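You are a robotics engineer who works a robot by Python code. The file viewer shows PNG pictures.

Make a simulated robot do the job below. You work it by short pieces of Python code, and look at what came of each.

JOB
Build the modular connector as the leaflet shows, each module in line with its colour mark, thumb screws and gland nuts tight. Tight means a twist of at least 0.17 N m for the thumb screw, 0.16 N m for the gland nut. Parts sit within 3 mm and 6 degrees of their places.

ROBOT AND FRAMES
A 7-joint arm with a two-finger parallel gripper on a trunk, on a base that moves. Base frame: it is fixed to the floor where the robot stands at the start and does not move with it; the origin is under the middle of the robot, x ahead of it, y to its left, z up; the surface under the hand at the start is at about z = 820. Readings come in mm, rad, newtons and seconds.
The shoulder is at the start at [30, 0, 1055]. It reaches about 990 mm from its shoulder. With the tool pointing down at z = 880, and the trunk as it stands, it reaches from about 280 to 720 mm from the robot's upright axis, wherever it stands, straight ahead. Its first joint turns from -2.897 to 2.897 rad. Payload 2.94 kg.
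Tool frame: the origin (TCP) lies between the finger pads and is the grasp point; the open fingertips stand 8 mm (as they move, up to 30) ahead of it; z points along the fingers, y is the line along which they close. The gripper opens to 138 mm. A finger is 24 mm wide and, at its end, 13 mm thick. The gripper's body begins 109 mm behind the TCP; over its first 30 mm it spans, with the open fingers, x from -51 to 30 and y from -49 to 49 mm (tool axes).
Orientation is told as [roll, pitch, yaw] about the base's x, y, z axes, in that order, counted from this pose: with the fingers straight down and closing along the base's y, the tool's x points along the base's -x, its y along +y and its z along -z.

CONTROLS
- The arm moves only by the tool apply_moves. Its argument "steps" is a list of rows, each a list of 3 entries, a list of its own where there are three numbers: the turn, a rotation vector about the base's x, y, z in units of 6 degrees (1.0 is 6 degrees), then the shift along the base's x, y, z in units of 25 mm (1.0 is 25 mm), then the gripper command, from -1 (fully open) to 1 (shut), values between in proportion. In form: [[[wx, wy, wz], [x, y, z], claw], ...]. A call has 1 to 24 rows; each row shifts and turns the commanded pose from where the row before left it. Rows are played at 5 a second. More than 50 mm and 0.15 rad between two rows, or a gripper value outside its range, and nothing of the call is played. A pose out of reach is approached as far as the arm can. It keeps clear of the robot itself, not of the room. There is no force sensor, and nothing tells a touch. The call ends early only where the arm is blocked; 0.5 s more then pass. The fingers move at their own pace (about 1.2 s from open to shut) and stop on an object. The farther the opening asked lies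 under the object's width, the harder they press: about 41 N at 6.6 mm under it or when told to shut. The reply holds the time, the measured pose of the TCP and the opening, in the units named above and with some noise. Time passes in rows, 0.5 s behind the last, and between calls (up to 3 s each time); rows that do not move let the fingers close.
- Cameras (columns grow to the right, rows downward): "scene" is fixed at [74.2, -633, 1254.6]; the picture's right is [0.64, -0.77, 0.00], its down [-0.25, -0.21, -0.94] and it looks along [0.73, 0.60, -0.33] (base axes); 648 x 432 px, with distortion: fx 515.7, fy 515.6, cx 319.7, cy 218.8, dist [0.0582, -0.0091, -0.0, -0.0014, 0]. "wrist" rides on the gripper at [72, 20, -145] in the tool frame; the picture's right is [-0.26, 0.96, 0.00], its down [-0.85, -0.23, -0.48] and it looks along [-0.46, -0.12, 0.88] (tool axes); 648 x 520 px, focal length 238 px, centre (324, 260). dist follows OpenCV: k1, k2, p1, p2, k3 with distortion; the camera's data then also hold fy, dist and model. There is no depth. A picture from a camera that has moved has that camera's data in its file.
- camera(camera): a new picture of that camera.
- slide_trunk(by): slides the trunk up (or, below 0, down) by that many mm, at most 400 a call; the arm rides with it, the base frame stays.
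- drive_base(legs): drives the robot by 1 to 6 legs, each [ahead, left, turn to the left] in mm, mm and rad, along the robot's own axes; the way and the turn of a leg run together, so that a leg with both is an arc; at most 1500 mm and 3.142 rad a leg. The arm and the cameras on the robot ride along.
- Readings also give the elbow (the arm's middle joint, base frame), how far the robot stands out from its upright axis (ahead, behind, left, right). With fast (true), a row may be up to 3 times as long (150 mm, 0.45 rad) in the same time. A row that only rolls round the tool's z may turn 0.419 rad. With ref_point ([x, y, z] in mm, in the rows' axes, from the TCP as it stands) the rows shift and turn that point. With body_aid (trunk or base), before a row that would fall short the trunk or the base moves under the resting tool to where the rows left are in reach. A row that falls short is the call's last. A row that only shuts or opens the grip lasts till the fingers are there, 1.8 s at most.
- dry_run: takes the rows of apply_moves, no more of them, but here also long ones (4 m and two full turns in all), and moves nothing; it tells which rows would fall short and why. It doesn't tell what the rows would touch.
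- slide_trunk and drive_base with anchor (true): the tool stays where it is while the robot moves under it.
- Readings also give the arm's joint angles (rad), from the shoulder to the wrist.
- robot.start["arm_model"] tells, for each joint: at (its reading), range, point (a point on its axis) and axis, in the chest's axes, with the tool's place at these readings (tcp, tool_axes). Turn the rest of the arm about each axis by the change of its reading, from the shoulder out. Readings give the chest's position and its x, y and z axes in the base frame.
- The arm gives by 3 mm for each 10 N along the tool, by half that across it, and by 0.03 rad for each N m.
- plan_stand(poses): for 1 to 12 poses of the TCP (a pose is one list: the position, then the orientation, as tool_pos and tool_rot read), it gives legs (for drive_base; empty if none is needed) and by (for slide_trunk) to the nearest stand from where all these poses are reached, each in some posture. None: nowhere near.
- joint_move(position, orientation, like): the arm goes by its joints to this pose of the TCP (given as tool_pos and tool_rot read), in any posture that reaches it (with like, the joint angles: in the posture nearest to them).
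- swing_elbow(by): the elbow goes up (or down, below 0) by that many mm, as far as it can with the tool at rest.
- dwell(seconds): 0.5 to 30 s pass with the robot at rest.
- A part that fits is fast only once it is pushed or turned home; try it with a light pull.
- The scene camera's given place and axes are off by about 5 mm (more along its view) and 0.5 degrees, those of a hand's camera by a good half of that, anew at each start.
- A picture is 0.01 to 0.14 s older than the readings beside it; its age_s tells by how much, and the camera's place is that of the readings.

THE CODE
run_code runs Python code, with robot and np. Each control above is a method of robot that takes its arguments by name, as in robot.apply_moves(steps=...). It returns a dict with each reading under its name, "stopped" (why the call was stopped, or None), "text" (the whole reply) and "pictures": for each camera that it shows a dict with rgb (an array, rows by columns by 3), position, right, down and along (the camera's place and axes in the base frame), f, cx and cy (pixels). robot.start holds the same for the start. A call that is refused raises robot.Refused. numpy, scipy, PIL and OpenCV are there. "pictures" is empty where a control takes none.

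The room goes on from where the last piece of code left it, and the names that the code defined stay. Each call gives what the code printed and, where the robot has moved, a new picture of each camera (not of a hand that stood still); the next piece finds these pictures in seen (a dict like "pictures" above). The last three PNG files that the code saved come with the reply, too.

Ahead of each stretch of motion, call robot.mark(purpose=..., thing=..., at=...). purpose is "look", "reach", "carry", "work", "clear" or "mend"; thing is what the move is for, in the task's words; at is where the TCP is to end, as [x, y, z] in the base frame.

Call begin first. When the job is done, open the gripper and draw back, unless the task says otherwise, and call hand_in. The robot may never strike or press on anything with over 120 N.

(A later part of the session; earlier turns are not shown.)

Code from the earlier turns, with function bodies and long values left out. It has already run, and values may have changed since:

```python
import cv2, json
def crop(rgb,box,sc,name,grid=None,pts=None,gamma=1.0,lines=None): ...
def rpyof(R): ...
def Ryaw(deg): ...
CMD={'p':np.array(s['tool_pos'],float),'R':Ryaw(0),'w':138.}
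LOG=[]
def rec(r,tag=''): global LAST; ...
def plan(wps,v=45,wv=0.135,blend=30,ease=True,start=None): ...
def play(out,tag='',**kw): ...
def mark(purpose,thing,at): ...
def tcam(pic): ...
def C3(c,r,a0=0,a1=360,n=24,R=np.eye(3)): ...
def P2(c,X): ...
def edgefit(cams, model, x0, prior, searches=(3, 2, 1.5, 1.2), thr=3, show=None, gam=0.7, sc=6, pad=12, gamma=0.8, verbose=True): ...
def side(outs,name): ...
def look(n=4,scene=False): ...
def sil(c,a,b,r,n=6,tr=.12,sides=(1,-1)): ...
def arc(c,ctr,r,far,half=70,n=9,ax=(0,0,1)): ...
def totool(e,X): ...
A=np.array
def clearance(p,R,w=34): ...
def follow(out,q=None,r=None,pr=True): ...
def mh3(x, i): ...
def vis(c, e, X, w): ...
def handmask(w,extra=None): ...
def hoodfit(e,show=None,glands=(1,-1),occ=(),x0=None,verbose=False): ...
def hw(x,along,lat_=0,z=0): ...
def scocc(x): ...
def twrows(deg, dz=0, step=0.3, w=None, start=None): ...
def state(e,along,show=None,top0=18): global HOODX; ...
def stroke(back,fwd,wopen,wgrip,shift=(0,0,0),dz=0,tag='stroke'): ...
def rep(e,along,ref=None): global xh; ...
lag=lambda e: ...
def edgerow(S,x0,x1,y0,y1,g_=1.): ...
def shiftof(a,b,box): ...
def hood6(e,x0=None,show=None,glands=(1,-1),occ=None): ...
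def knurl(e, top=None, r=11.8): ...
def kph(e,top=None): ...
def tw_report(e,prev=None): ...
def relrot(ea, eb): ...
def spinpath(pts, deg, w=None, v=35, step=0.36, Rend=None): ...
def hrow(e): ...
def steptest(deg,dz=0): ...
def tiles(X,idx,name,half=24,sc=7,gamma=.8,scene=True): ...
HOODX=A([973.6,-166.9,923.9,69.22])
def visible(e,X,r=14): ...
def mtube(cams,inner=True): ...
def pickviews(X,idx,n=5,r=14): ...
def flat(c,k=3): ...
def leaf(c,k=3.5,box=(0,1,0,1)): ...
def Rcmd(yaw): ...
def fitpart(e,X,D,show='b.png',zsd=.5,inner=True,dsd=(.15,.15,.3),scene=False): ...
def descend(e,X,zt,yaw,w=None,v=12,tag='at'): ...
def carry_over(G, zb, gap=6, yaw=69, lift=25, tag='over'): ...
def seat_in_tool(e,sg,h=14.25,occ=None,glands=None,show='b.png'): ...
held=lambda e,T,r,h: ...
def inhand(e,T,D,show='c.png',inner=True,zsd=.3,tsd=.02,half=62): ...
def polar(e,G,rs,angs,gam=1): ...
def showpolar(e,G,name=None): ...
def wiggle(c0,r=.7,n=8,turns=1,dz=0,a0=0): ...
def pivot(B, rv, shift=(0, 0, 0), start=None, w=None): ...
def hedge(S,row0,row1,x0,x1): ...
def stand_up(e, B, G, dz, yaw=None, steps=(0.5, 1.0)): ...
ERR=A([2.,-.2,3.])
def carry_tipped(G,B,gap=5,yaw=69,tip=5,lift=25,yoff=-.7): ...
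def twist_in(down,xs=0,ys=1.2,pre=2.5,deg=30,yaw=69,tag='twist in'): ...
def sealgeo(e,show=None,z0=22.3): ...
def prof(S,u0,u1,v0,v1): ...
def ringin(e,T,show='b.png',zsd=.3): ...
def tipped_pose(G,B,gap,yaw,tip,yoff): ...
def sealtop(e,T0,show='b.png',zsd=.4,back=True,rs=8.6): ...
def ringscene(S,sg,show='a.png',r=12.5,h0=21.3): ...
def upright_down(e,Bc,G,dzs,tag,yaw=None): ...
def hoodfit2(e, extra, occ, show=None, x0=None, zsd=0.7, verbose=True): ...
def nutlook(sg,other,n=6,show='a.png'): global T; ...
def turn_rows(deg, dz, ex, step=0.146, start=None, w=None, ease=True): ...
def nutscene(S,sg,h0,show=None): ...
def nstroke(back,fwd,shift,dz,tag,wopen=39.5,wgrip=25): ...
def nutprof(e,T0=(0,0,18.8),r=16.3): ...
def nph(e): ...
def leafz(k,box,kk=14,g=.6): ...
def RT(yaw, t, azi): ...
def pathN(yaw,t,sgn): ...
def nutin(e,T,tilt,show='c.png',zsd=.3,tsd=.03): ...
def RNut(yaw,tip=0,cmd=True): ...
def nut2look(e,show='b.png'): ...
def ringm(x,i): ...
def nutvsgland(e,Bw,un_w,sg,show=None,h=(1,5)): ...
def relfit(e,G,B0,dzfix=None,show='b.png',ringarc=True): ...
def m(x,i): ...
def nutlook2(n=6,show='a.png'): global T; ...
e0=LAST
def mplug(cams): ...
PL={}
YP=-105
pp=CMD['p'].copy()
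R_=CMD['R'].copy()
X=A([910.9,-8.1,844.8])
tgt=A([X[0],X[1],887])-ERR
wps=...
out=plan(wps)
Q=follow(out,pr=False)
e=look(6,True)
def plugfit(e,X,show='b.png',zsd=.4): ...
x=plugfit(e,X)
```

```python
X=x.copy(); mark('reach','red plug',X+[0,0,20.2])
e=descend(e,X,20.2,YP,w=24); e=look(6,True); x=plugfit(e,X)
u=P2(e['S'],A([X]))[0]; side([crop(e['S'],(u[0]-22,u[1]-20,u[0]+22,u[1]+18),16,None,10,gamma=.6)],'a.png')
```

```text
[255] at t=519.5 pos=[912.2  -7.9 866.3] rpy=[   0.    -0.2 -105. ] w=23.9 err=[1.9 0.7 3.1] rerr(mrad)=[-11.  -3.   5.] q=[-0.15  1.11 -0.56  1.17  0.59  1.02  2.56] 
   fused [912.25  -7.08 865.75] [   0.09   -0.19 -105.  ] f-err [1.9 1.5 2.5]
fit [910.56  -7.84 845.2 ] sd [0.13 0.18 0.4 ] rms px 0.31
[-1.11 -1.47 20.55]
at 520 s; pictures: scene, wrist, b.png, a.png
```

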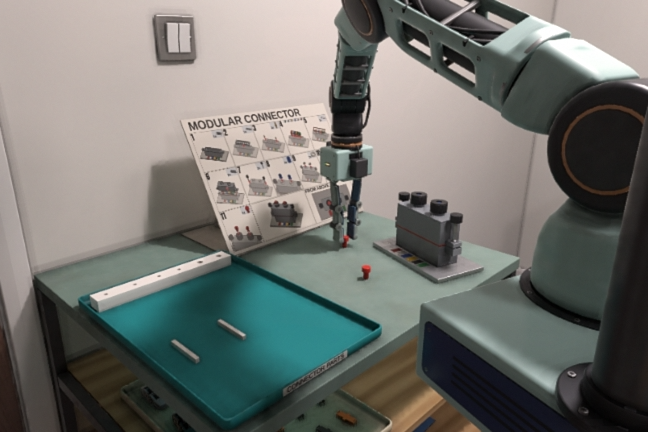

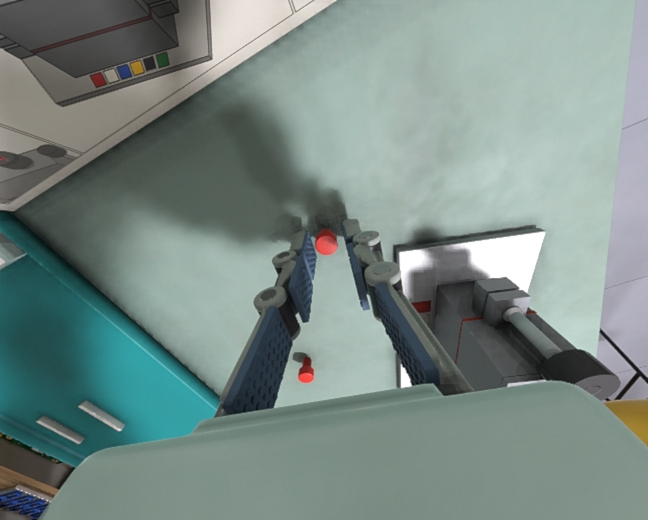

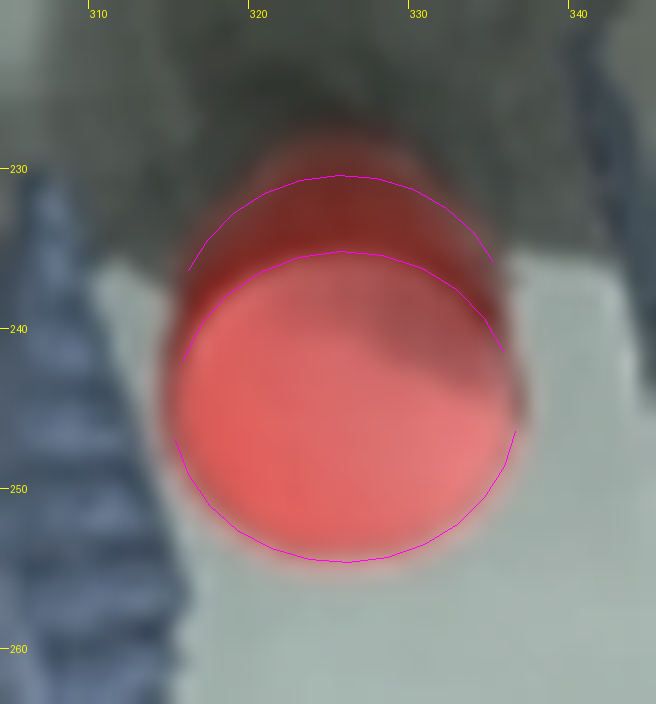

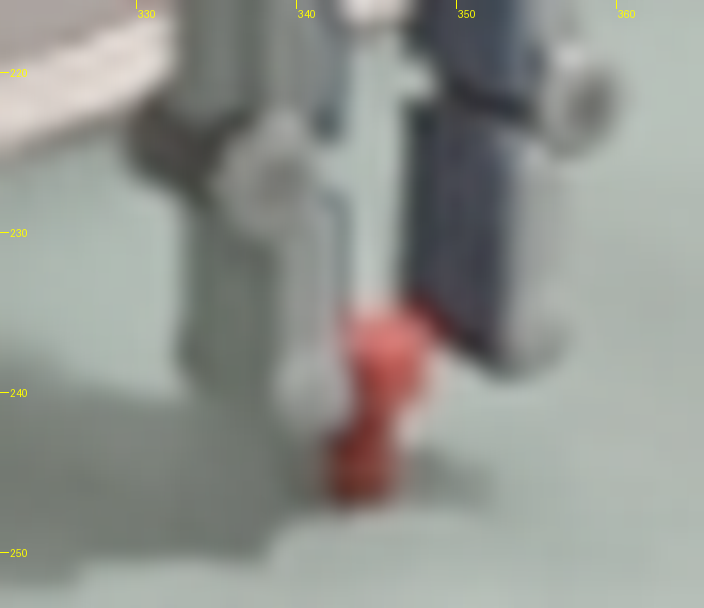

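```python
print(len(LOG),LAST['tag'],CMD['p'],CMD['w'])
pp=CMD['p'].copy(); R_=CMD['R'].copy(); q=pp+R_@A([-.4,-1.1,.3])
mark('reach','red plug',q+ERR)
e=play([(q,R_,20),(q,R_,20),(q,R_,9.5)],'grip plug2'); e=look(8,True)
def plugin(e,T,show='b.png',zsd=.3,tip=True):
    ct=tcam(e['W'])
    def m(x,i):
        t=A(x[:3]); u=A([x[3],0,1.]);u/=np.linalg.norm(u)
        L=[arc(ct,t,8.1,True,50,11,ax=u),arc(ct,t,7.9,False,50,9,ax=u)]
        if tip: L+=[arc(ct,t+u*24,4.6,False,40,7,ax=u)]
        return L
    x=edgefit([ct],m,np.r_[T,0],[1.5,.7,zsd,.03],show=show,sc=8,searches=(2,1.5,1.2),pad=8)
    u=A([x[3],0,1.]);u/=np.linalg.norm(u); print('   top',x[:3].round(2),'tip',(x[:3]+u*24.2).round(2),'tilt',np.degrees(x[3]).round(2)); return x[:3],x[:3]+u*24.2
_=plugin(LOG[255],[-1.1,-1.47,20.5],None)
T,Bt=plugin(e,[-.7,0,20.3])
u=P2(e['S'],A([X]))[0]; side([crop(e['S'],(u[0]-22,u[1]-20,u[0]+22,u[1]+18),16,None,10,gamma=.6)],'a.png')
```

```text
256 at [910.32  -8.55 863.24] 24
[256] grip plug2 t=520.6 pos=[910.9  -9.3 864.4] rpy=[   0.    -0.2 -105. ] w=16.8 err=[ 1.7 -0.7  1.5] rerr(mrad)=[-11.  -3.   5.] q=[-0.15  1.11 -0.56  1.18  0.59  1.01  2.56] 
   fused [911.08  -7.9  864.96] [   0.08   -0.16 -104.99] f-err [1.9 0.7 2. ]
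fit [-1.17 -1.64 20.62 -0.  ] sd [0.16 0.12 0.32 0.01] rms px 0.15
   top [-1.17 -1.64 20.62] tip [-1.19 -1.64 44.82] tilt -0.05
fit [-0.82  0.07 20.37  0.02] sd [0.18 0.16 0.3  0.01] rms px 0.37
   top [-0.82  0.07 20.37] tip [-0.46  0.07 44.57] tilt 0.86
at 521 s; pictures: scene, wrist, b.png, a.png
```

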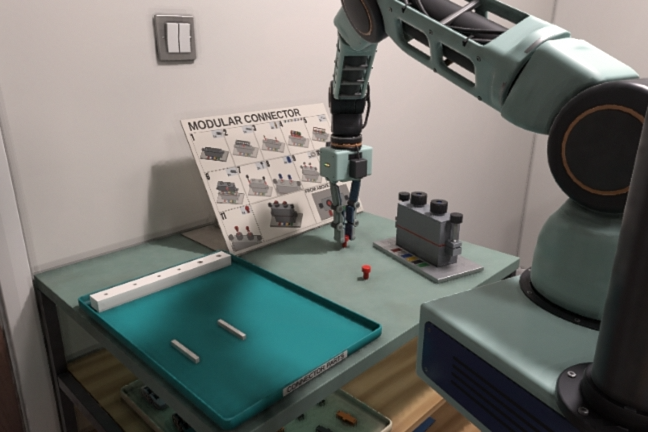

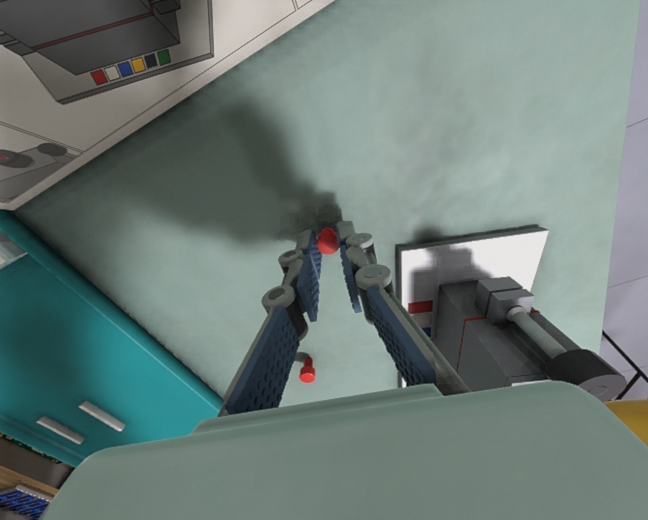

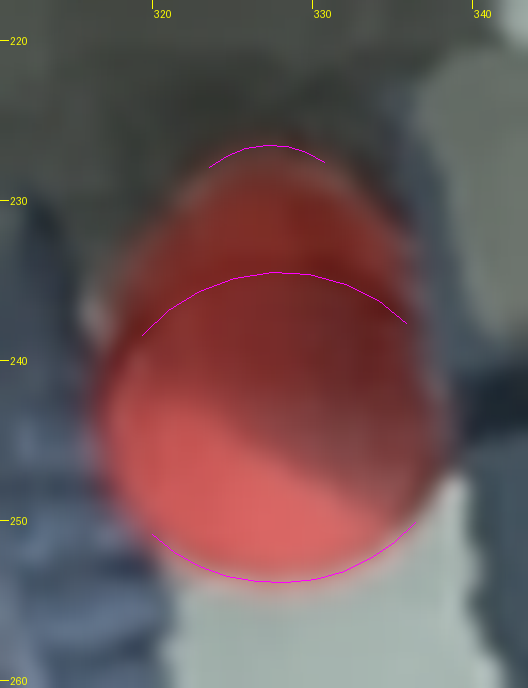

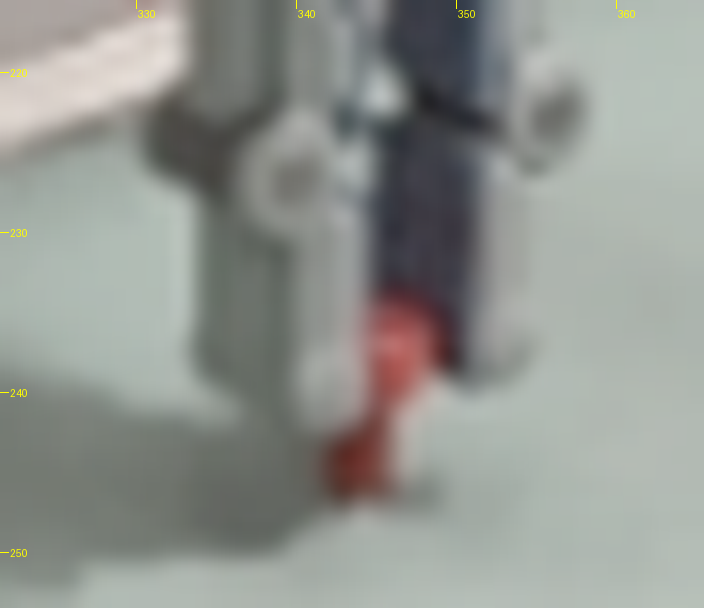

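```python
Bp_=A([-.6,.05,44.6]); N2=A([983.9,-138.4,949.4]); YI=-111
pd,Rt=tipped_pose(N2,Bp_,5,YI,4,-.6); pp=CMD['p'].copy()
wps=[(pp+[0,0,25],None,None,22),(pp+[12,-20,115],None,None),([955,-85,1012],Rt,None),(pd+[-2,4,7],None,None,30),(pd,None,None,10)]
out=plan(wps); Q=follow(out,pr=False); print(len(out),Q[-1].round(2),A([clearance(a,b,17) for a,b,c in out]).min(0))
mark('carry','red plug',pd+ERR)
e=play(out,'plug over N2'); e=look(8,True)
def holelook(e,sg,show='b.png',plug_other=False):
    c=e['c']; Tw=e['fp']+e['fR']@T
    oc=scocc(HOODX)+[(Tw-[0,0,25],9,26),(hw(HOODX,-30.15,0,0),17.3,26),(hw(HOODX,30.15,0,0),17.3,26)]
    if plug_other: oc+=[(hw(HOODX,-sg*30.15,0,25),9,10)]
    ex=[(-sg*30.15,34.2,8.0)] if plug_other else [(-sg*30.15,25.4,5.42)]
    xh=hoodfit2(e,ex,oc,None); Nn=hw(xh,sg*30.15,0,25.4)
    # the nut's own top rim where it is not hidden
    m=handmask(e['w']); m2=np.zeros_like(m); V=np.vstack([C3(Tw,9),C3(Tw-[0,0,9],9),C3(e['fp']+e['fR']@Bt,5.5)]); cv2.fillConvexPoly(m2,cv2.convexHull(P2(c,V).round().astype(np.int32)),1)
    l=C3([0,0,0],16.2,n=60); U=P2(c,l+Nn).round().astype(int); idx=np.where((m[U[:,1],U[:,0]]==0)&(m2[U[:,1],U[:,0]]==0))[0]
    segs=[l[s] for s in np.split(idx,np.where(np.diff(idx)>1)[0]+1) if len(s)>=3]
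    xn=edgefit([c],lambda x,i:[s+A(x) for s in segs],Nn,[1,1,.05],show=show,sc=8,searches=(1.5,1.2),pad=8,verbose=False)
    Lq=Ryaw(np.degrees(rpyof(e['fR'])[2])); Bw=e['fp']+e['fR']@Bt
    print('   tip from hole (level x,y,up): by hood',((Bw-Nn)@Lq*[1,1,-1]).round(2),' by nut rim',((Bw-xn)@Lq*[1,1,-1]).round(2))
    return Nn,xn,Bw
T,Bt=plugin(e,T,'c.png'); Nn,xn,Bw=holelook(e,1)
side([crop(e['S'],(398,165,440,205),18,None,10,gamma=.6),crop(e['W'],(300,198,356,262),11,None,10,gamma=.6)],'a.png')
```

```text
10 [-0.    0.78 -0.64  1.43  0.55  1.14  2.37  0.  ] [231. 999. 106.  18.]
[257] plug over N2 t=523.1 pos=[ 985.5 -137.   999.4] rpy=[  -3.2   -0.5 -110.8] w=16.8 err=[1.1 1.5 3.5] rerr(mrad)=[-10.  -8.   0.] q=[-0.01  0.79 -0.65  1.41  0.53  1.15  2.39] 
   fused [ 985.7  -136.06  998.9 ] [  -3.14   -0.5  -110.79] f-err [1.3 2.5 3. ]
fit [-0.5   0.49 20.22  0.  ] sd [0.2  0.19 0.34 0.01] rms px 0.42
   top [-0.5   0.49 20.22] tip [-0.45  0.49 44.42] tilt 0.11
fit [ 974.1  -168.06  925.13   70.72] sd [0.13 0.15 0.4  0.15] rms px 0.41
   tip from hole (level x,y,up): by hood [ 3.05 -1.67  3.99]  by nut rim [ 3.01 -0.7   3.99]
at 523 s; pictures: scene, wrist, c.png, b.png, a.png
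```

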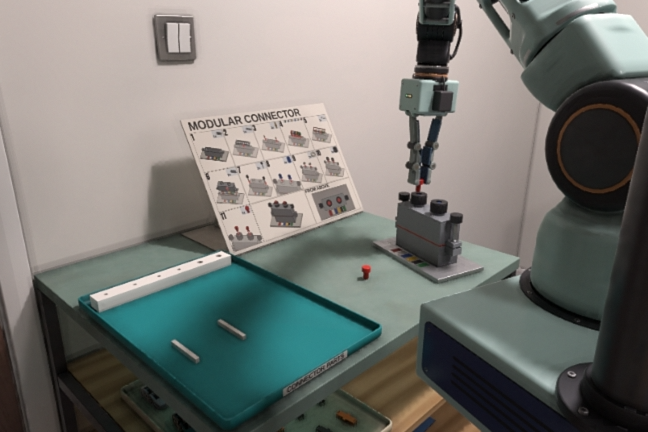

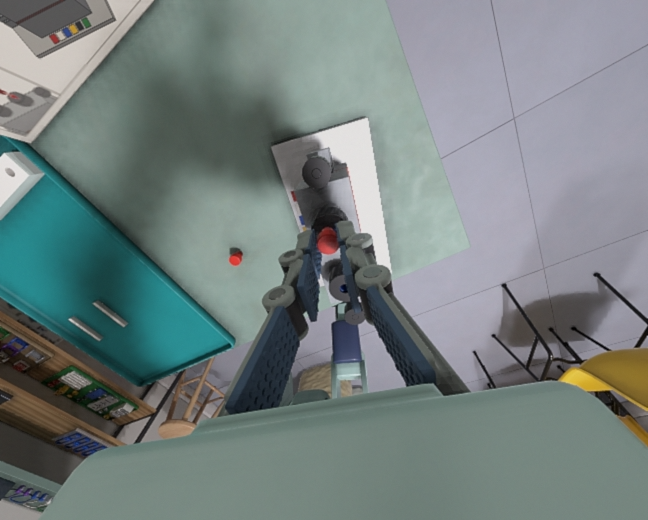

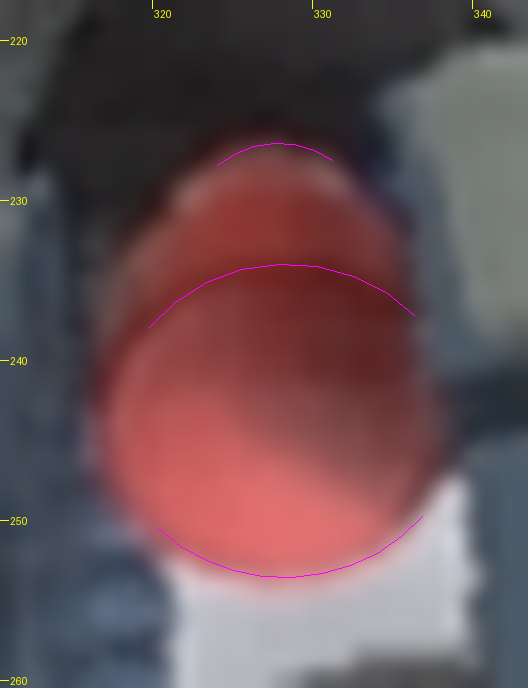

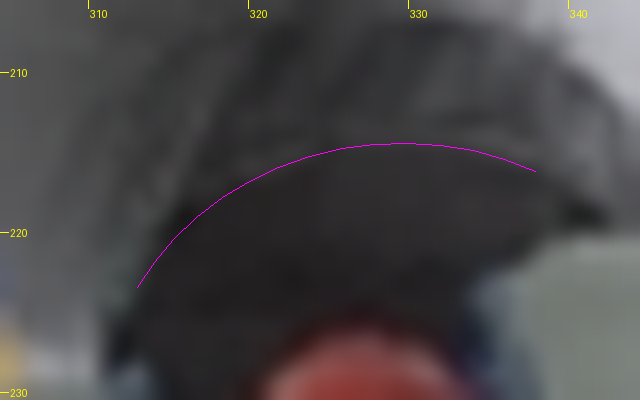

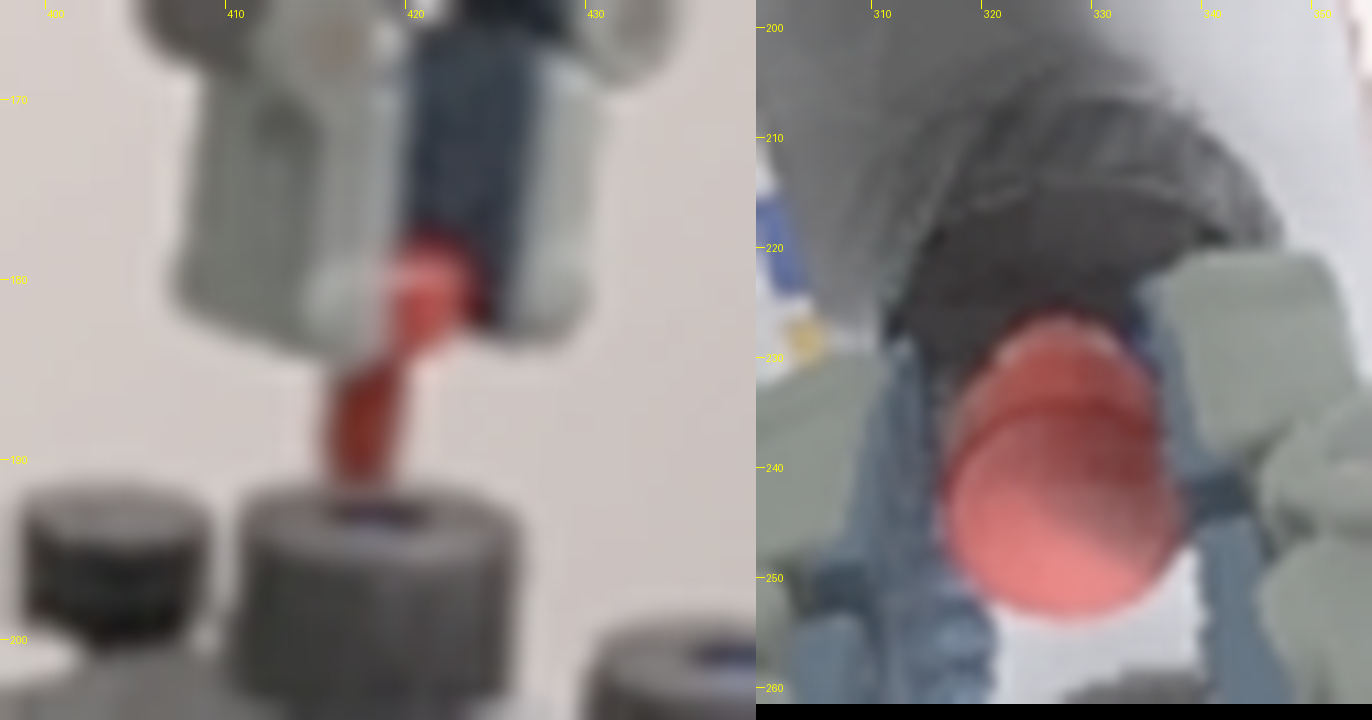

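```python
Lq=Ryaw(YI); pp=CMD['p'].copy(); d=Lq@A([-2.3,.4,2.2])
mark('carry','red plug',e['fp']+d)
e=play([(pp+d*.6,CMD['R'].copy(),9.5),(pp+d,CMD['R'].copy(),9.5)],'plug near'); e=look(8,True)
def redscene(e,sg,Bw,show=None):
    S=e['S']; rt=S['right']; uw=-e['fR'][:,2]; n=hw(HOODX,sg*30.15,0,25.4+1.0)
    x=edgefit([S],lambda x,i:sil(S,Bw+rt*x[0]+uw*3,Bw+rt*x[0]+uw*10,4.7,5)+sil(S,n+rt*x[1]-[0,0,15],n+rt*x[1]-[0,0,4],16.4,5),[0,0],[3,3],searches=(2,1.5,1.2),show=show,sc=10,verbose=False)
    Lq=Ryaw(np.degrees(rpyof(e['fR'])[2])); print('   scene: tip right of hole',((Bw-n)@rt+x[0]-x[1]).round(2),'right in level axes',(rt@Lq)[:2].round(2))
T,Bt=plugin(e,T,None); Bt=(Bt+A([-.55,.15,44.5]))/2; Nn,xn,Bw=holelook(e,1); redscene(e,1,Bw,'c.png')
side([crop(e['S'],(398,165,440,205),18,None,10,gamma=.6),crop(e['W'],(300,198,356,262),11,None,10,gamma=.6)],'a.png')
```

```text
[258] plug near t=523.8 pos=[ 983.6 -139.7  996.4] rpy=[  -3.2   -0.5 -110.8] w=16.8 err=[-0.4  1.1  2.7] rerr(mrad)=[-10.  -8.   0.] q=[-0.01  0.78 -0.64  1.42  0.54  1.15  2.38] 
   fused [ 983.81 -139.12  996.52] [  -3.18   -0.46 -110.76] f-err [-0.1  1.7  2.8]
fit [-0.42  0.56 20.09 -0.01] sd [0.19 0.19 0.33 0.01] rms px 0.41
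   top [-0.42  0.56 20.09] tip [-0.58  0.56 44.29] tilt -0.39
fit [ 973.25 -168.16  926.04   70.13] sd [0.18 0.2  0.42 0.3 ] rms px 0.45
   tip from hole (level x,y,up): by hood [-0.18 -2.05  0.74]  by nut rim [-0.24 -1.1   0.74]
   scene: tip right of hole -2.22 right in level axes [-0.49  0.87]
at 524 s; pictures: scene, wrist, b.png, c.png, a.png
```

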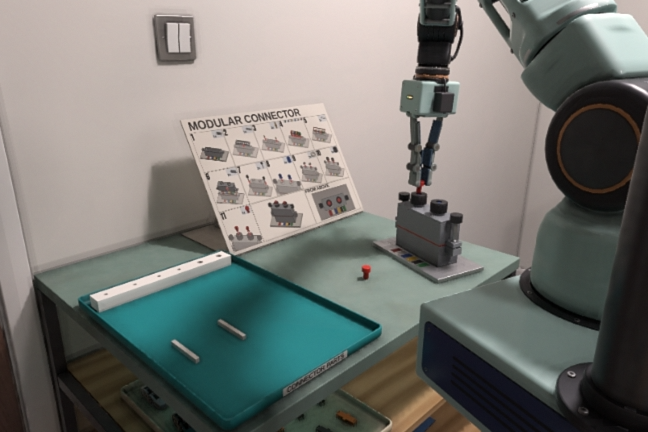

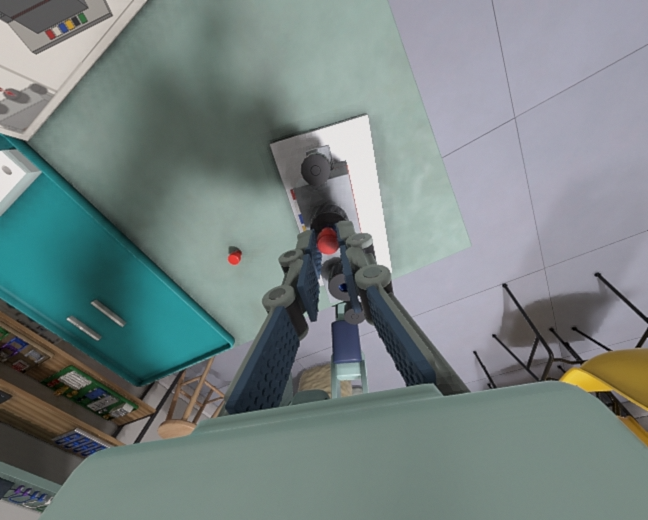

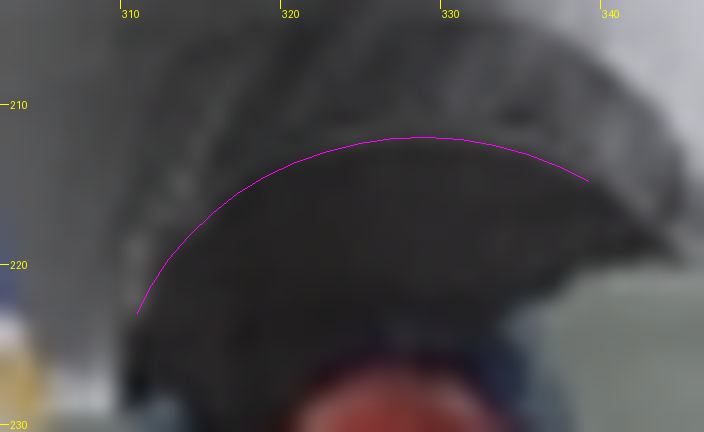

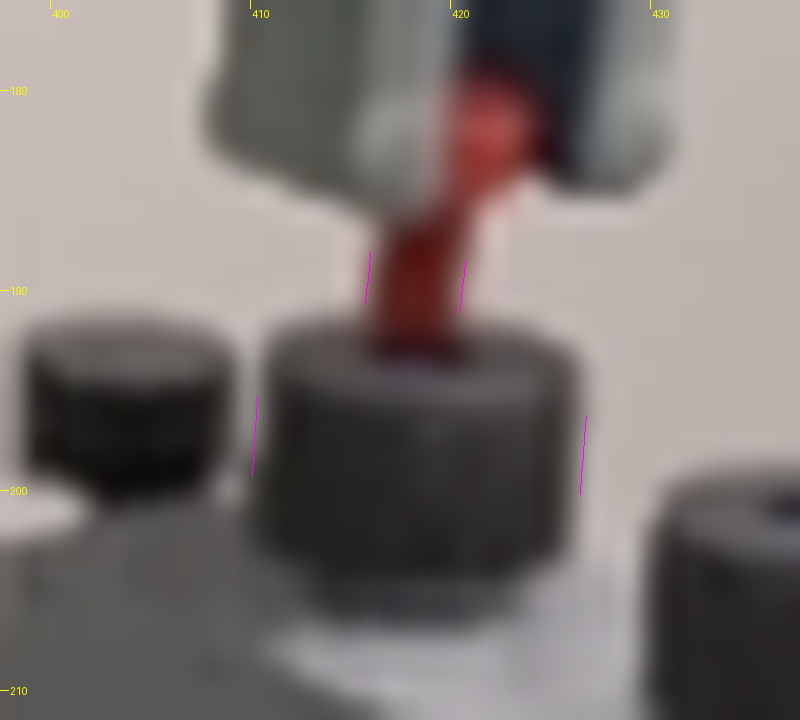

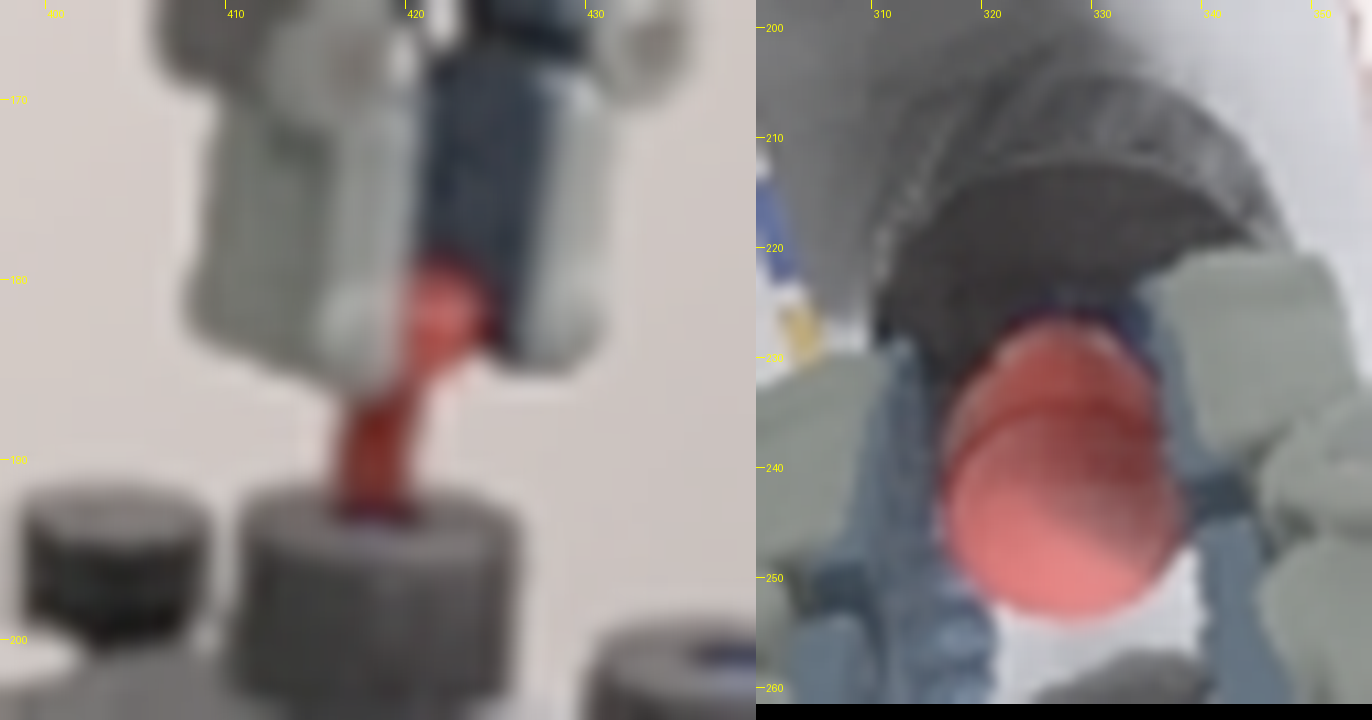

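```python
mark('carry','red plug',e['fp']+[0,0,-5])
e=twist_in(2.4,xs=0,ys=1.0,pre=2.3,deg=20,yaw=YI,tag='plug2 twist'); e=look(8,True)
T,Bt=plugin(e,T,None,tip=False); Bt=A([T[0],.2,44.5]); Nn,xn,Bw=holelook(e,1)
side([crop(e['S'],(398,165,440,205),18,None,10,gamma=.6),crop(e['W'],(300,198,356,262),11,None,10,gamma=.6)],'a.png')
```

```text
[259] plug2 twist t=525.7 pos=[ 986.9 -140.1  990.3] rpy=[  -3.2   -1.9 -130.5] w=16.8 err=[2.  1.1 1.8] rerr(mrad)=[-11.   2.   4.] q=[-0.03  0.82 -0.71  1.41  0.6   1.17  2.68] 
   fused [ 986.62 -139.52  990.28] [  -3.24   -1.93 -130.44] f-err [1.7 1.6 1.7]
fit [-0.17  0.22 20.03 -0.03] sd [0.16 0.13 0.3  0.02] rms px 0.17
   top [-0.17  0.22 20.03] tip [-0.94  0.22 44.22] tilt -1.83
fit [ 972.51 -167.26  923.     69.15] sd [0.15 0.08 0.43 0.12] rms px 0.13
   tip from hole (level x,y,up): by hood [ 0.19  0.54 -2.53]  by nut rim [ 0.62  0.44 -2.53]
at 526 s; pictures: scene, wrist, b.png, a.png
```

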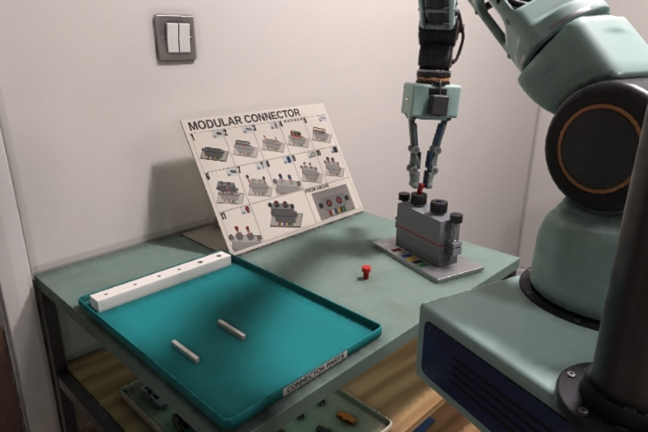

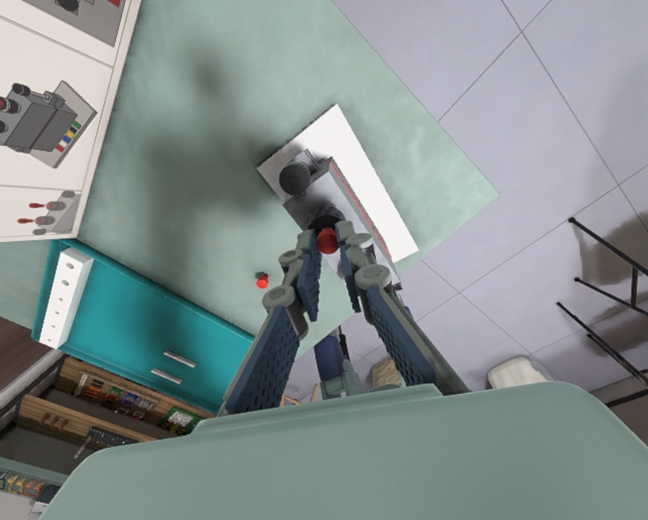

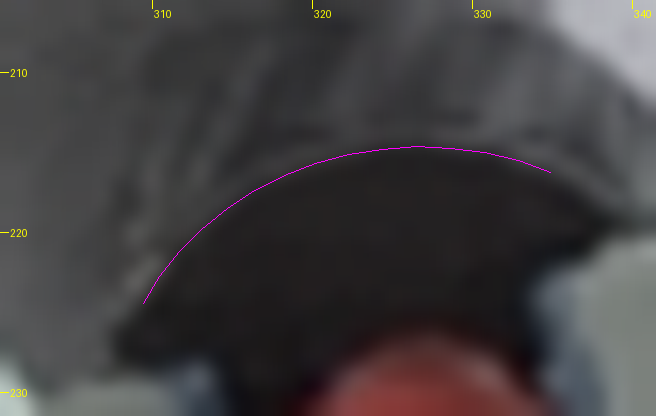

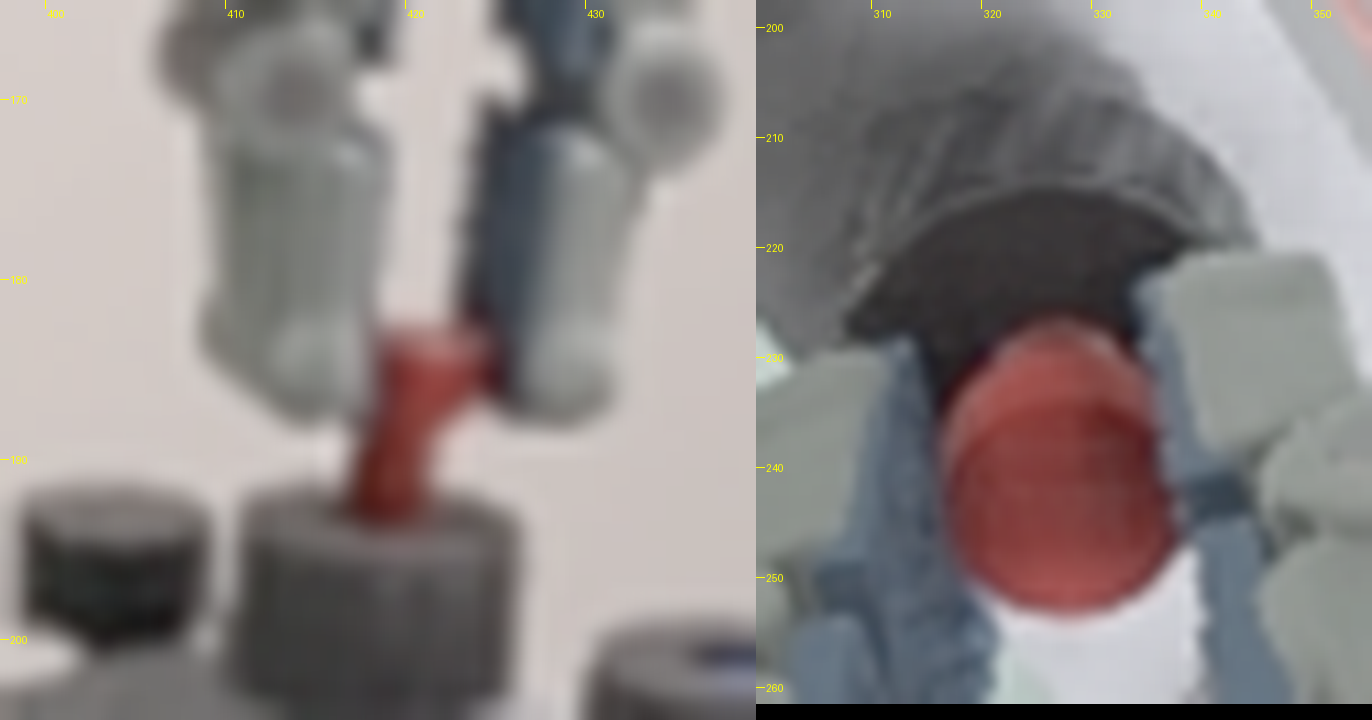

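```python
mark('work','red plug',[983.8,-138.5,982])
Gp=(Nn+xn)/2; Gp=A([Gp[0],Gp[1],0])
e=upright_down(e,A([-.3,.2,43.]),Gp,(-1.2,-4,-7),'plug2 down'); e=look(8,True)
T,Bt=plugin(e,T,None,tip=False); Bt=A([T[0],.2,44.5]); Nn,xn,Bw=holelook(e,1,None)
side([crop(e['S'],(398,165,440,205),18,None,10,gamma=.6),crop(e['W'],(300,198,356,262),11,None,10,gamma=.6)],'a.png')
```

```text
shift [-3.44  0.6   0.09]
[260] plug2 down t=526.8 pos=[ 983.5 -140.2  985.5] rpy=[   0.     0.  -130.6] w=16.8 err=[2.  0.4 3.9] rerr(mrad)=[-11.   3.   2.] q=[-0.09  0.81 -0.73  1.48  0.58  1.08  2.71] 
   fused [ 983.87 -138.74  984.74] [   0.02    0.   -130.57] f-err [2.4 1.8 3.1]
fit [-0.45  0.35 19.98 -0.15] sd [0.16 0.15 0.3  0.03] rms px 0.4
   top [-0.45  0.35 19.98] tip [-4.11  0.35 43.9 ] tilt -8.76
fit [ 972.06 -166.68  924.83   68.32] sd [0.15 0.09 0.51 0.15] rms px 0.2
   tip from hole (level x,y,up): by hood [-0.07  0.78 -9.99]  by nut rim [ 0.28  0.91 -9.99]
at 527 s; pictures: scene, wrist, a.png
```

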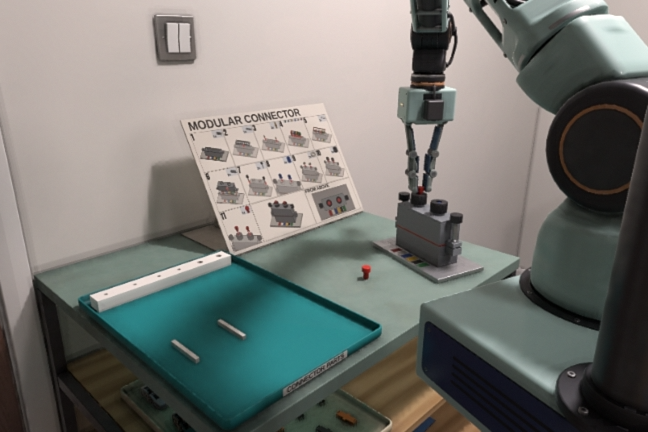

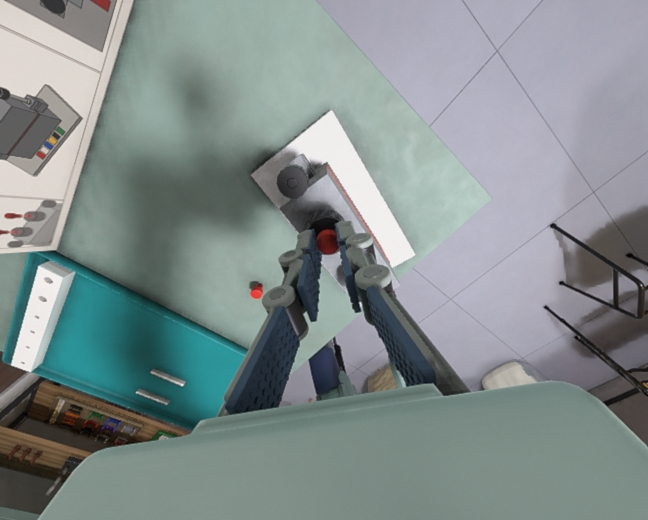

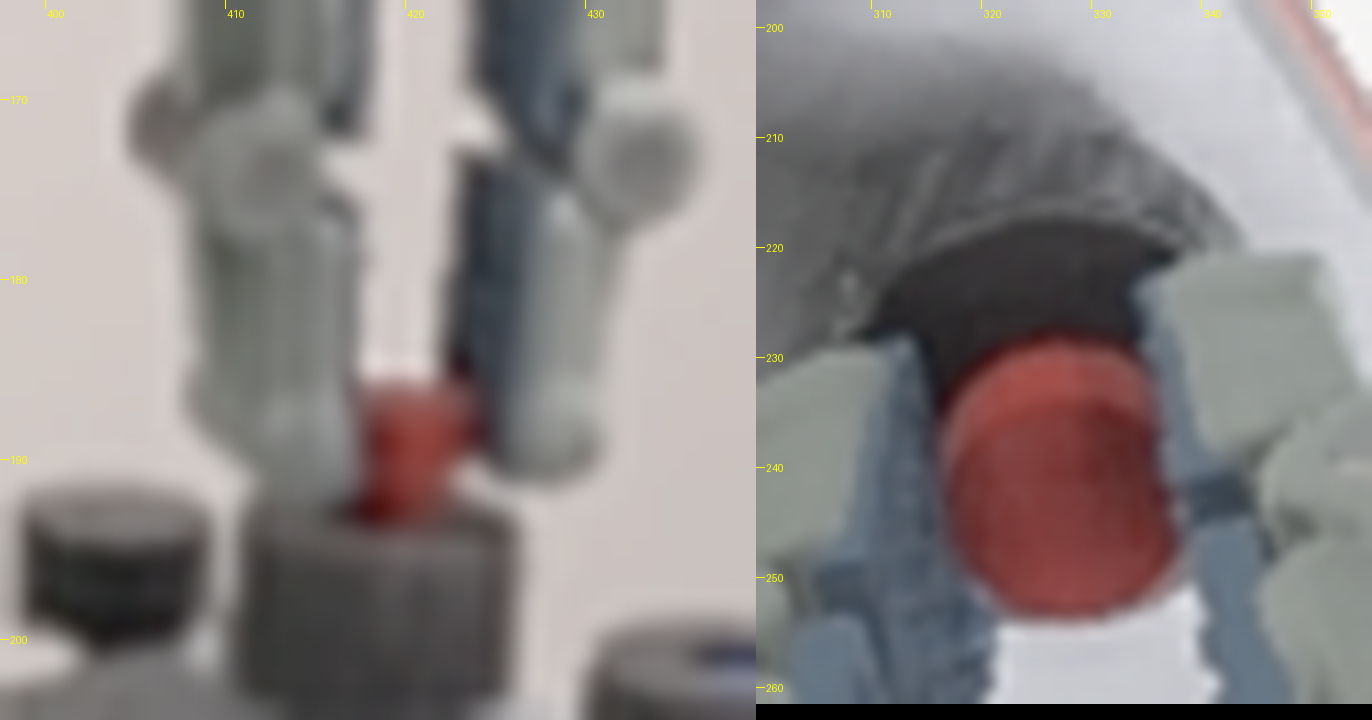

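```python
pp=CMD['p'].copy()+CMD['R']@A([0,-.5,0]); R_=CMD['R'].copy(); e0=LAST
mark('work','red plug',[983.6,-138.4,978.4])
e=play([(pp+[0,0,-d],R_,9.5) for d in(3,6.5,10.5,14)],'plug2 press'); e=look(8,True)
print('in hand',shiftof(e0['W'],e['W'],(320,246,336,258)))
side([crop(e['S'],(398,165,440,205),18,None,10,gamma=.6),crop(e['W'],(300,198,356,262),11,None,10,gamma=.6)],'a.png')
```

```text
[261] plug2 press t=527.9 pos=[ 984.  -140.5  977.7] rpy=[   0.2    0.5 -130.5] w=16.8 err=[ 2.9 -0.3 10.1] rerr(mrad)=[-6. -6.  3.] q=[-0.09  0.82 -0.73  1.48  0.58  1.06  2.71] 
   fused [ 984.4  -139.64  978.21] [   0.25    0.49 -130.59] f-err [ 3.3  0.6 10.6]
in hand [-0.38  0.23]
at 528 s; pictures: scene, wrist, a.png
```

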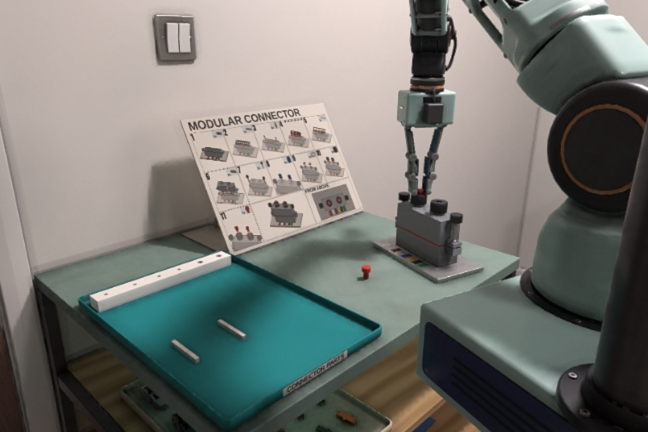

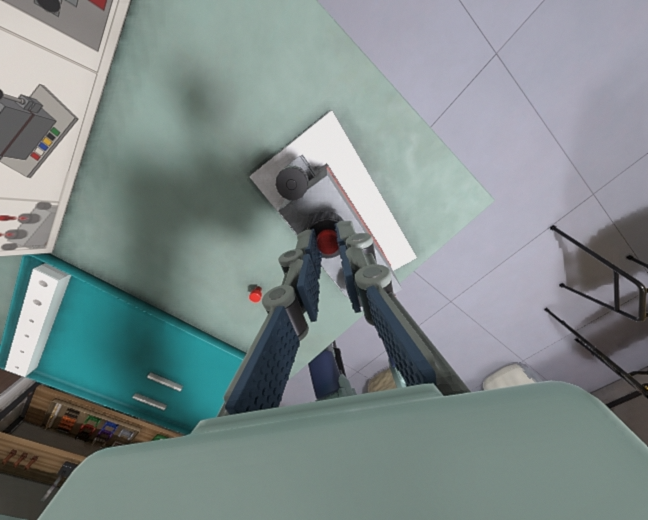

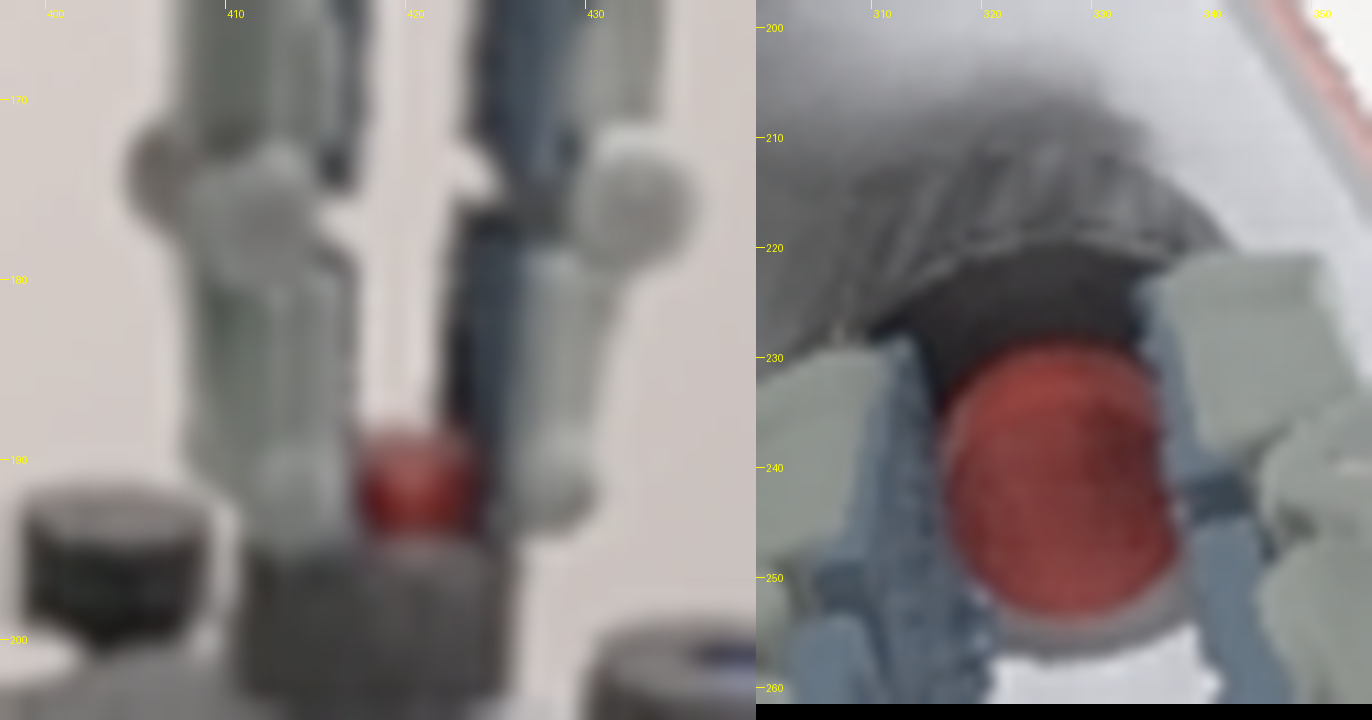

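```python
pp=CMD['p'].copy()+A([.6,0,0]); R_=CMD['R'].copy(); e0=LAST
mark('work','red plug',[983.8,-139,980.4])
e=play([(pp+[0,0,d],R_,9.5) for d in(4.5,8.3,10.2)],'plug2 pull'); e=look(8,True)
a,b=e0['S'],e['S']
print('body',shiftof(a,b,(397,88,456,130)),'plug',shiftof(a,b,(418,185,422,192)),'base',shiftof(a,b,(388,225,470,272)),'in hand',shiftof(e0['W'],e['W'],(320,246,336,258)))
side([crop(a,(398,165,440,205),18,None,10,gamma=.6),crop(b,(398,165,440,205),18,None,10,gamma=.6)],'a.png')
```

```text
[262] plug2 pull t=528.8 pos=[ 983.6 -141.   979.3] rpy=[   0.1    0.1 -130.6] w=16.8 err=[ 1.9 -0.8  1.5] rerr(mrad)=[-11.   0.   1.] q=[-0.09  0.81 -0.73  1.48  0.58  1.07  2.71] 
   fused [ 983.66 -140.02  978.93] [   0.11    0.11 -130.62] f-err [2.  0.2 1.1]
body [ 0.07 -0.48] plug [ 0.04 -0.32] base [0.01 0.  ] in hand [-0.19 -0.19]
at 529 s; pictures: scene, wrist, a.png
```

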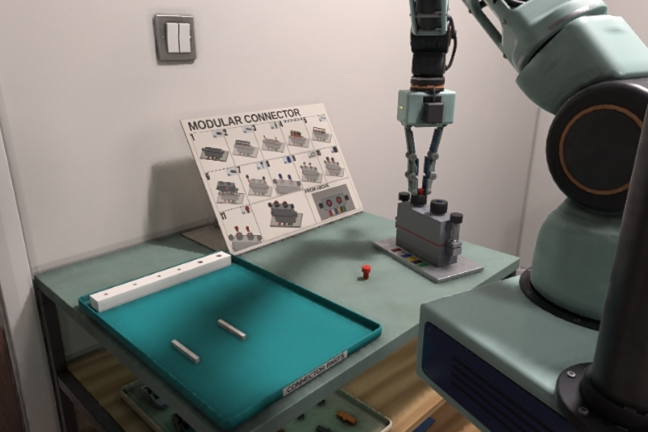

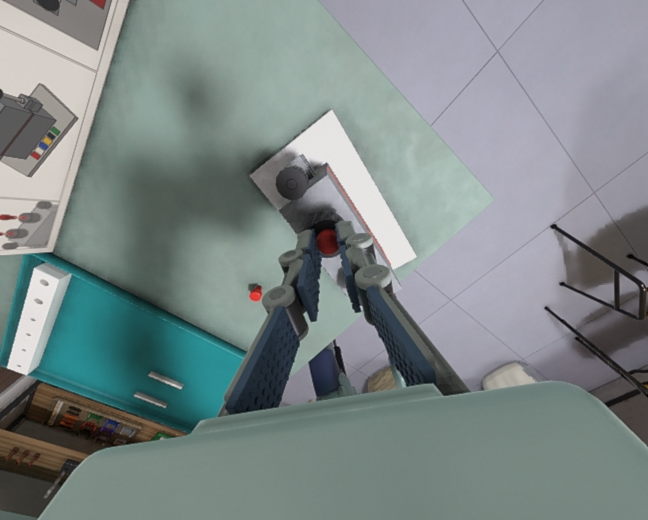

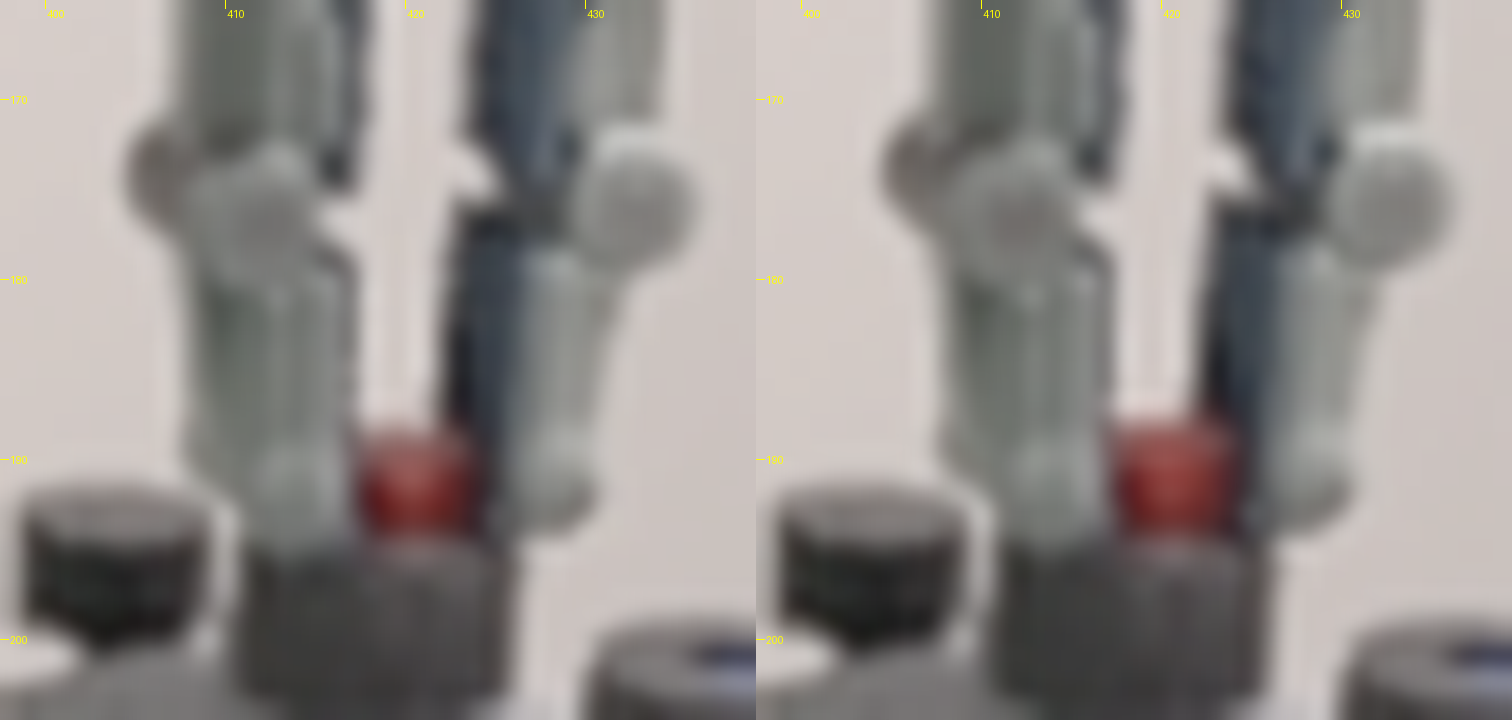

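```python
pp=CMD['p'].copy(); R_=CMD['R'].copy(); e1=LAST
mark('work','red plug',[983.8,-139,981])
e=play([(pp+[0,0,1.6],R_,9.5)],'plug2 pull b'); e=look(8,True)
a,b=e1['S'],e['S']
print('body',shiftof(a,b,(397,88,456,130)),'plug',shiftof(a,b,(418,185,422,192)),'base',shiftof(a,b,(388,225,470,272)),'in hand',shiftof(e1['W'],e['W'],(320,246,336,258)))
```

```text
[263] plug2 pull b t=529.3 pos=[ 983.9 -139.9  981.4] rpy=[   0.     0.2 -130.6] w=16.8 err=[2.2 0.3 2. ] rerr(mrad)=[-9.  1.  1.] q=[-0.09  0.81 -0.73  1.48  0.58  1.07  2.7 ] 
   fused [ 983.94 -138.81  981.91] [  -0.02    0.2  -130.59] f-err [2.3 1.4 2.5]
body [ 0.3  -1.16] plug [ 0.09 -0.92] base [ 0. -0.] in hand [-0.16 -1.22]
at 529 s; pictures: scene, wrist
```

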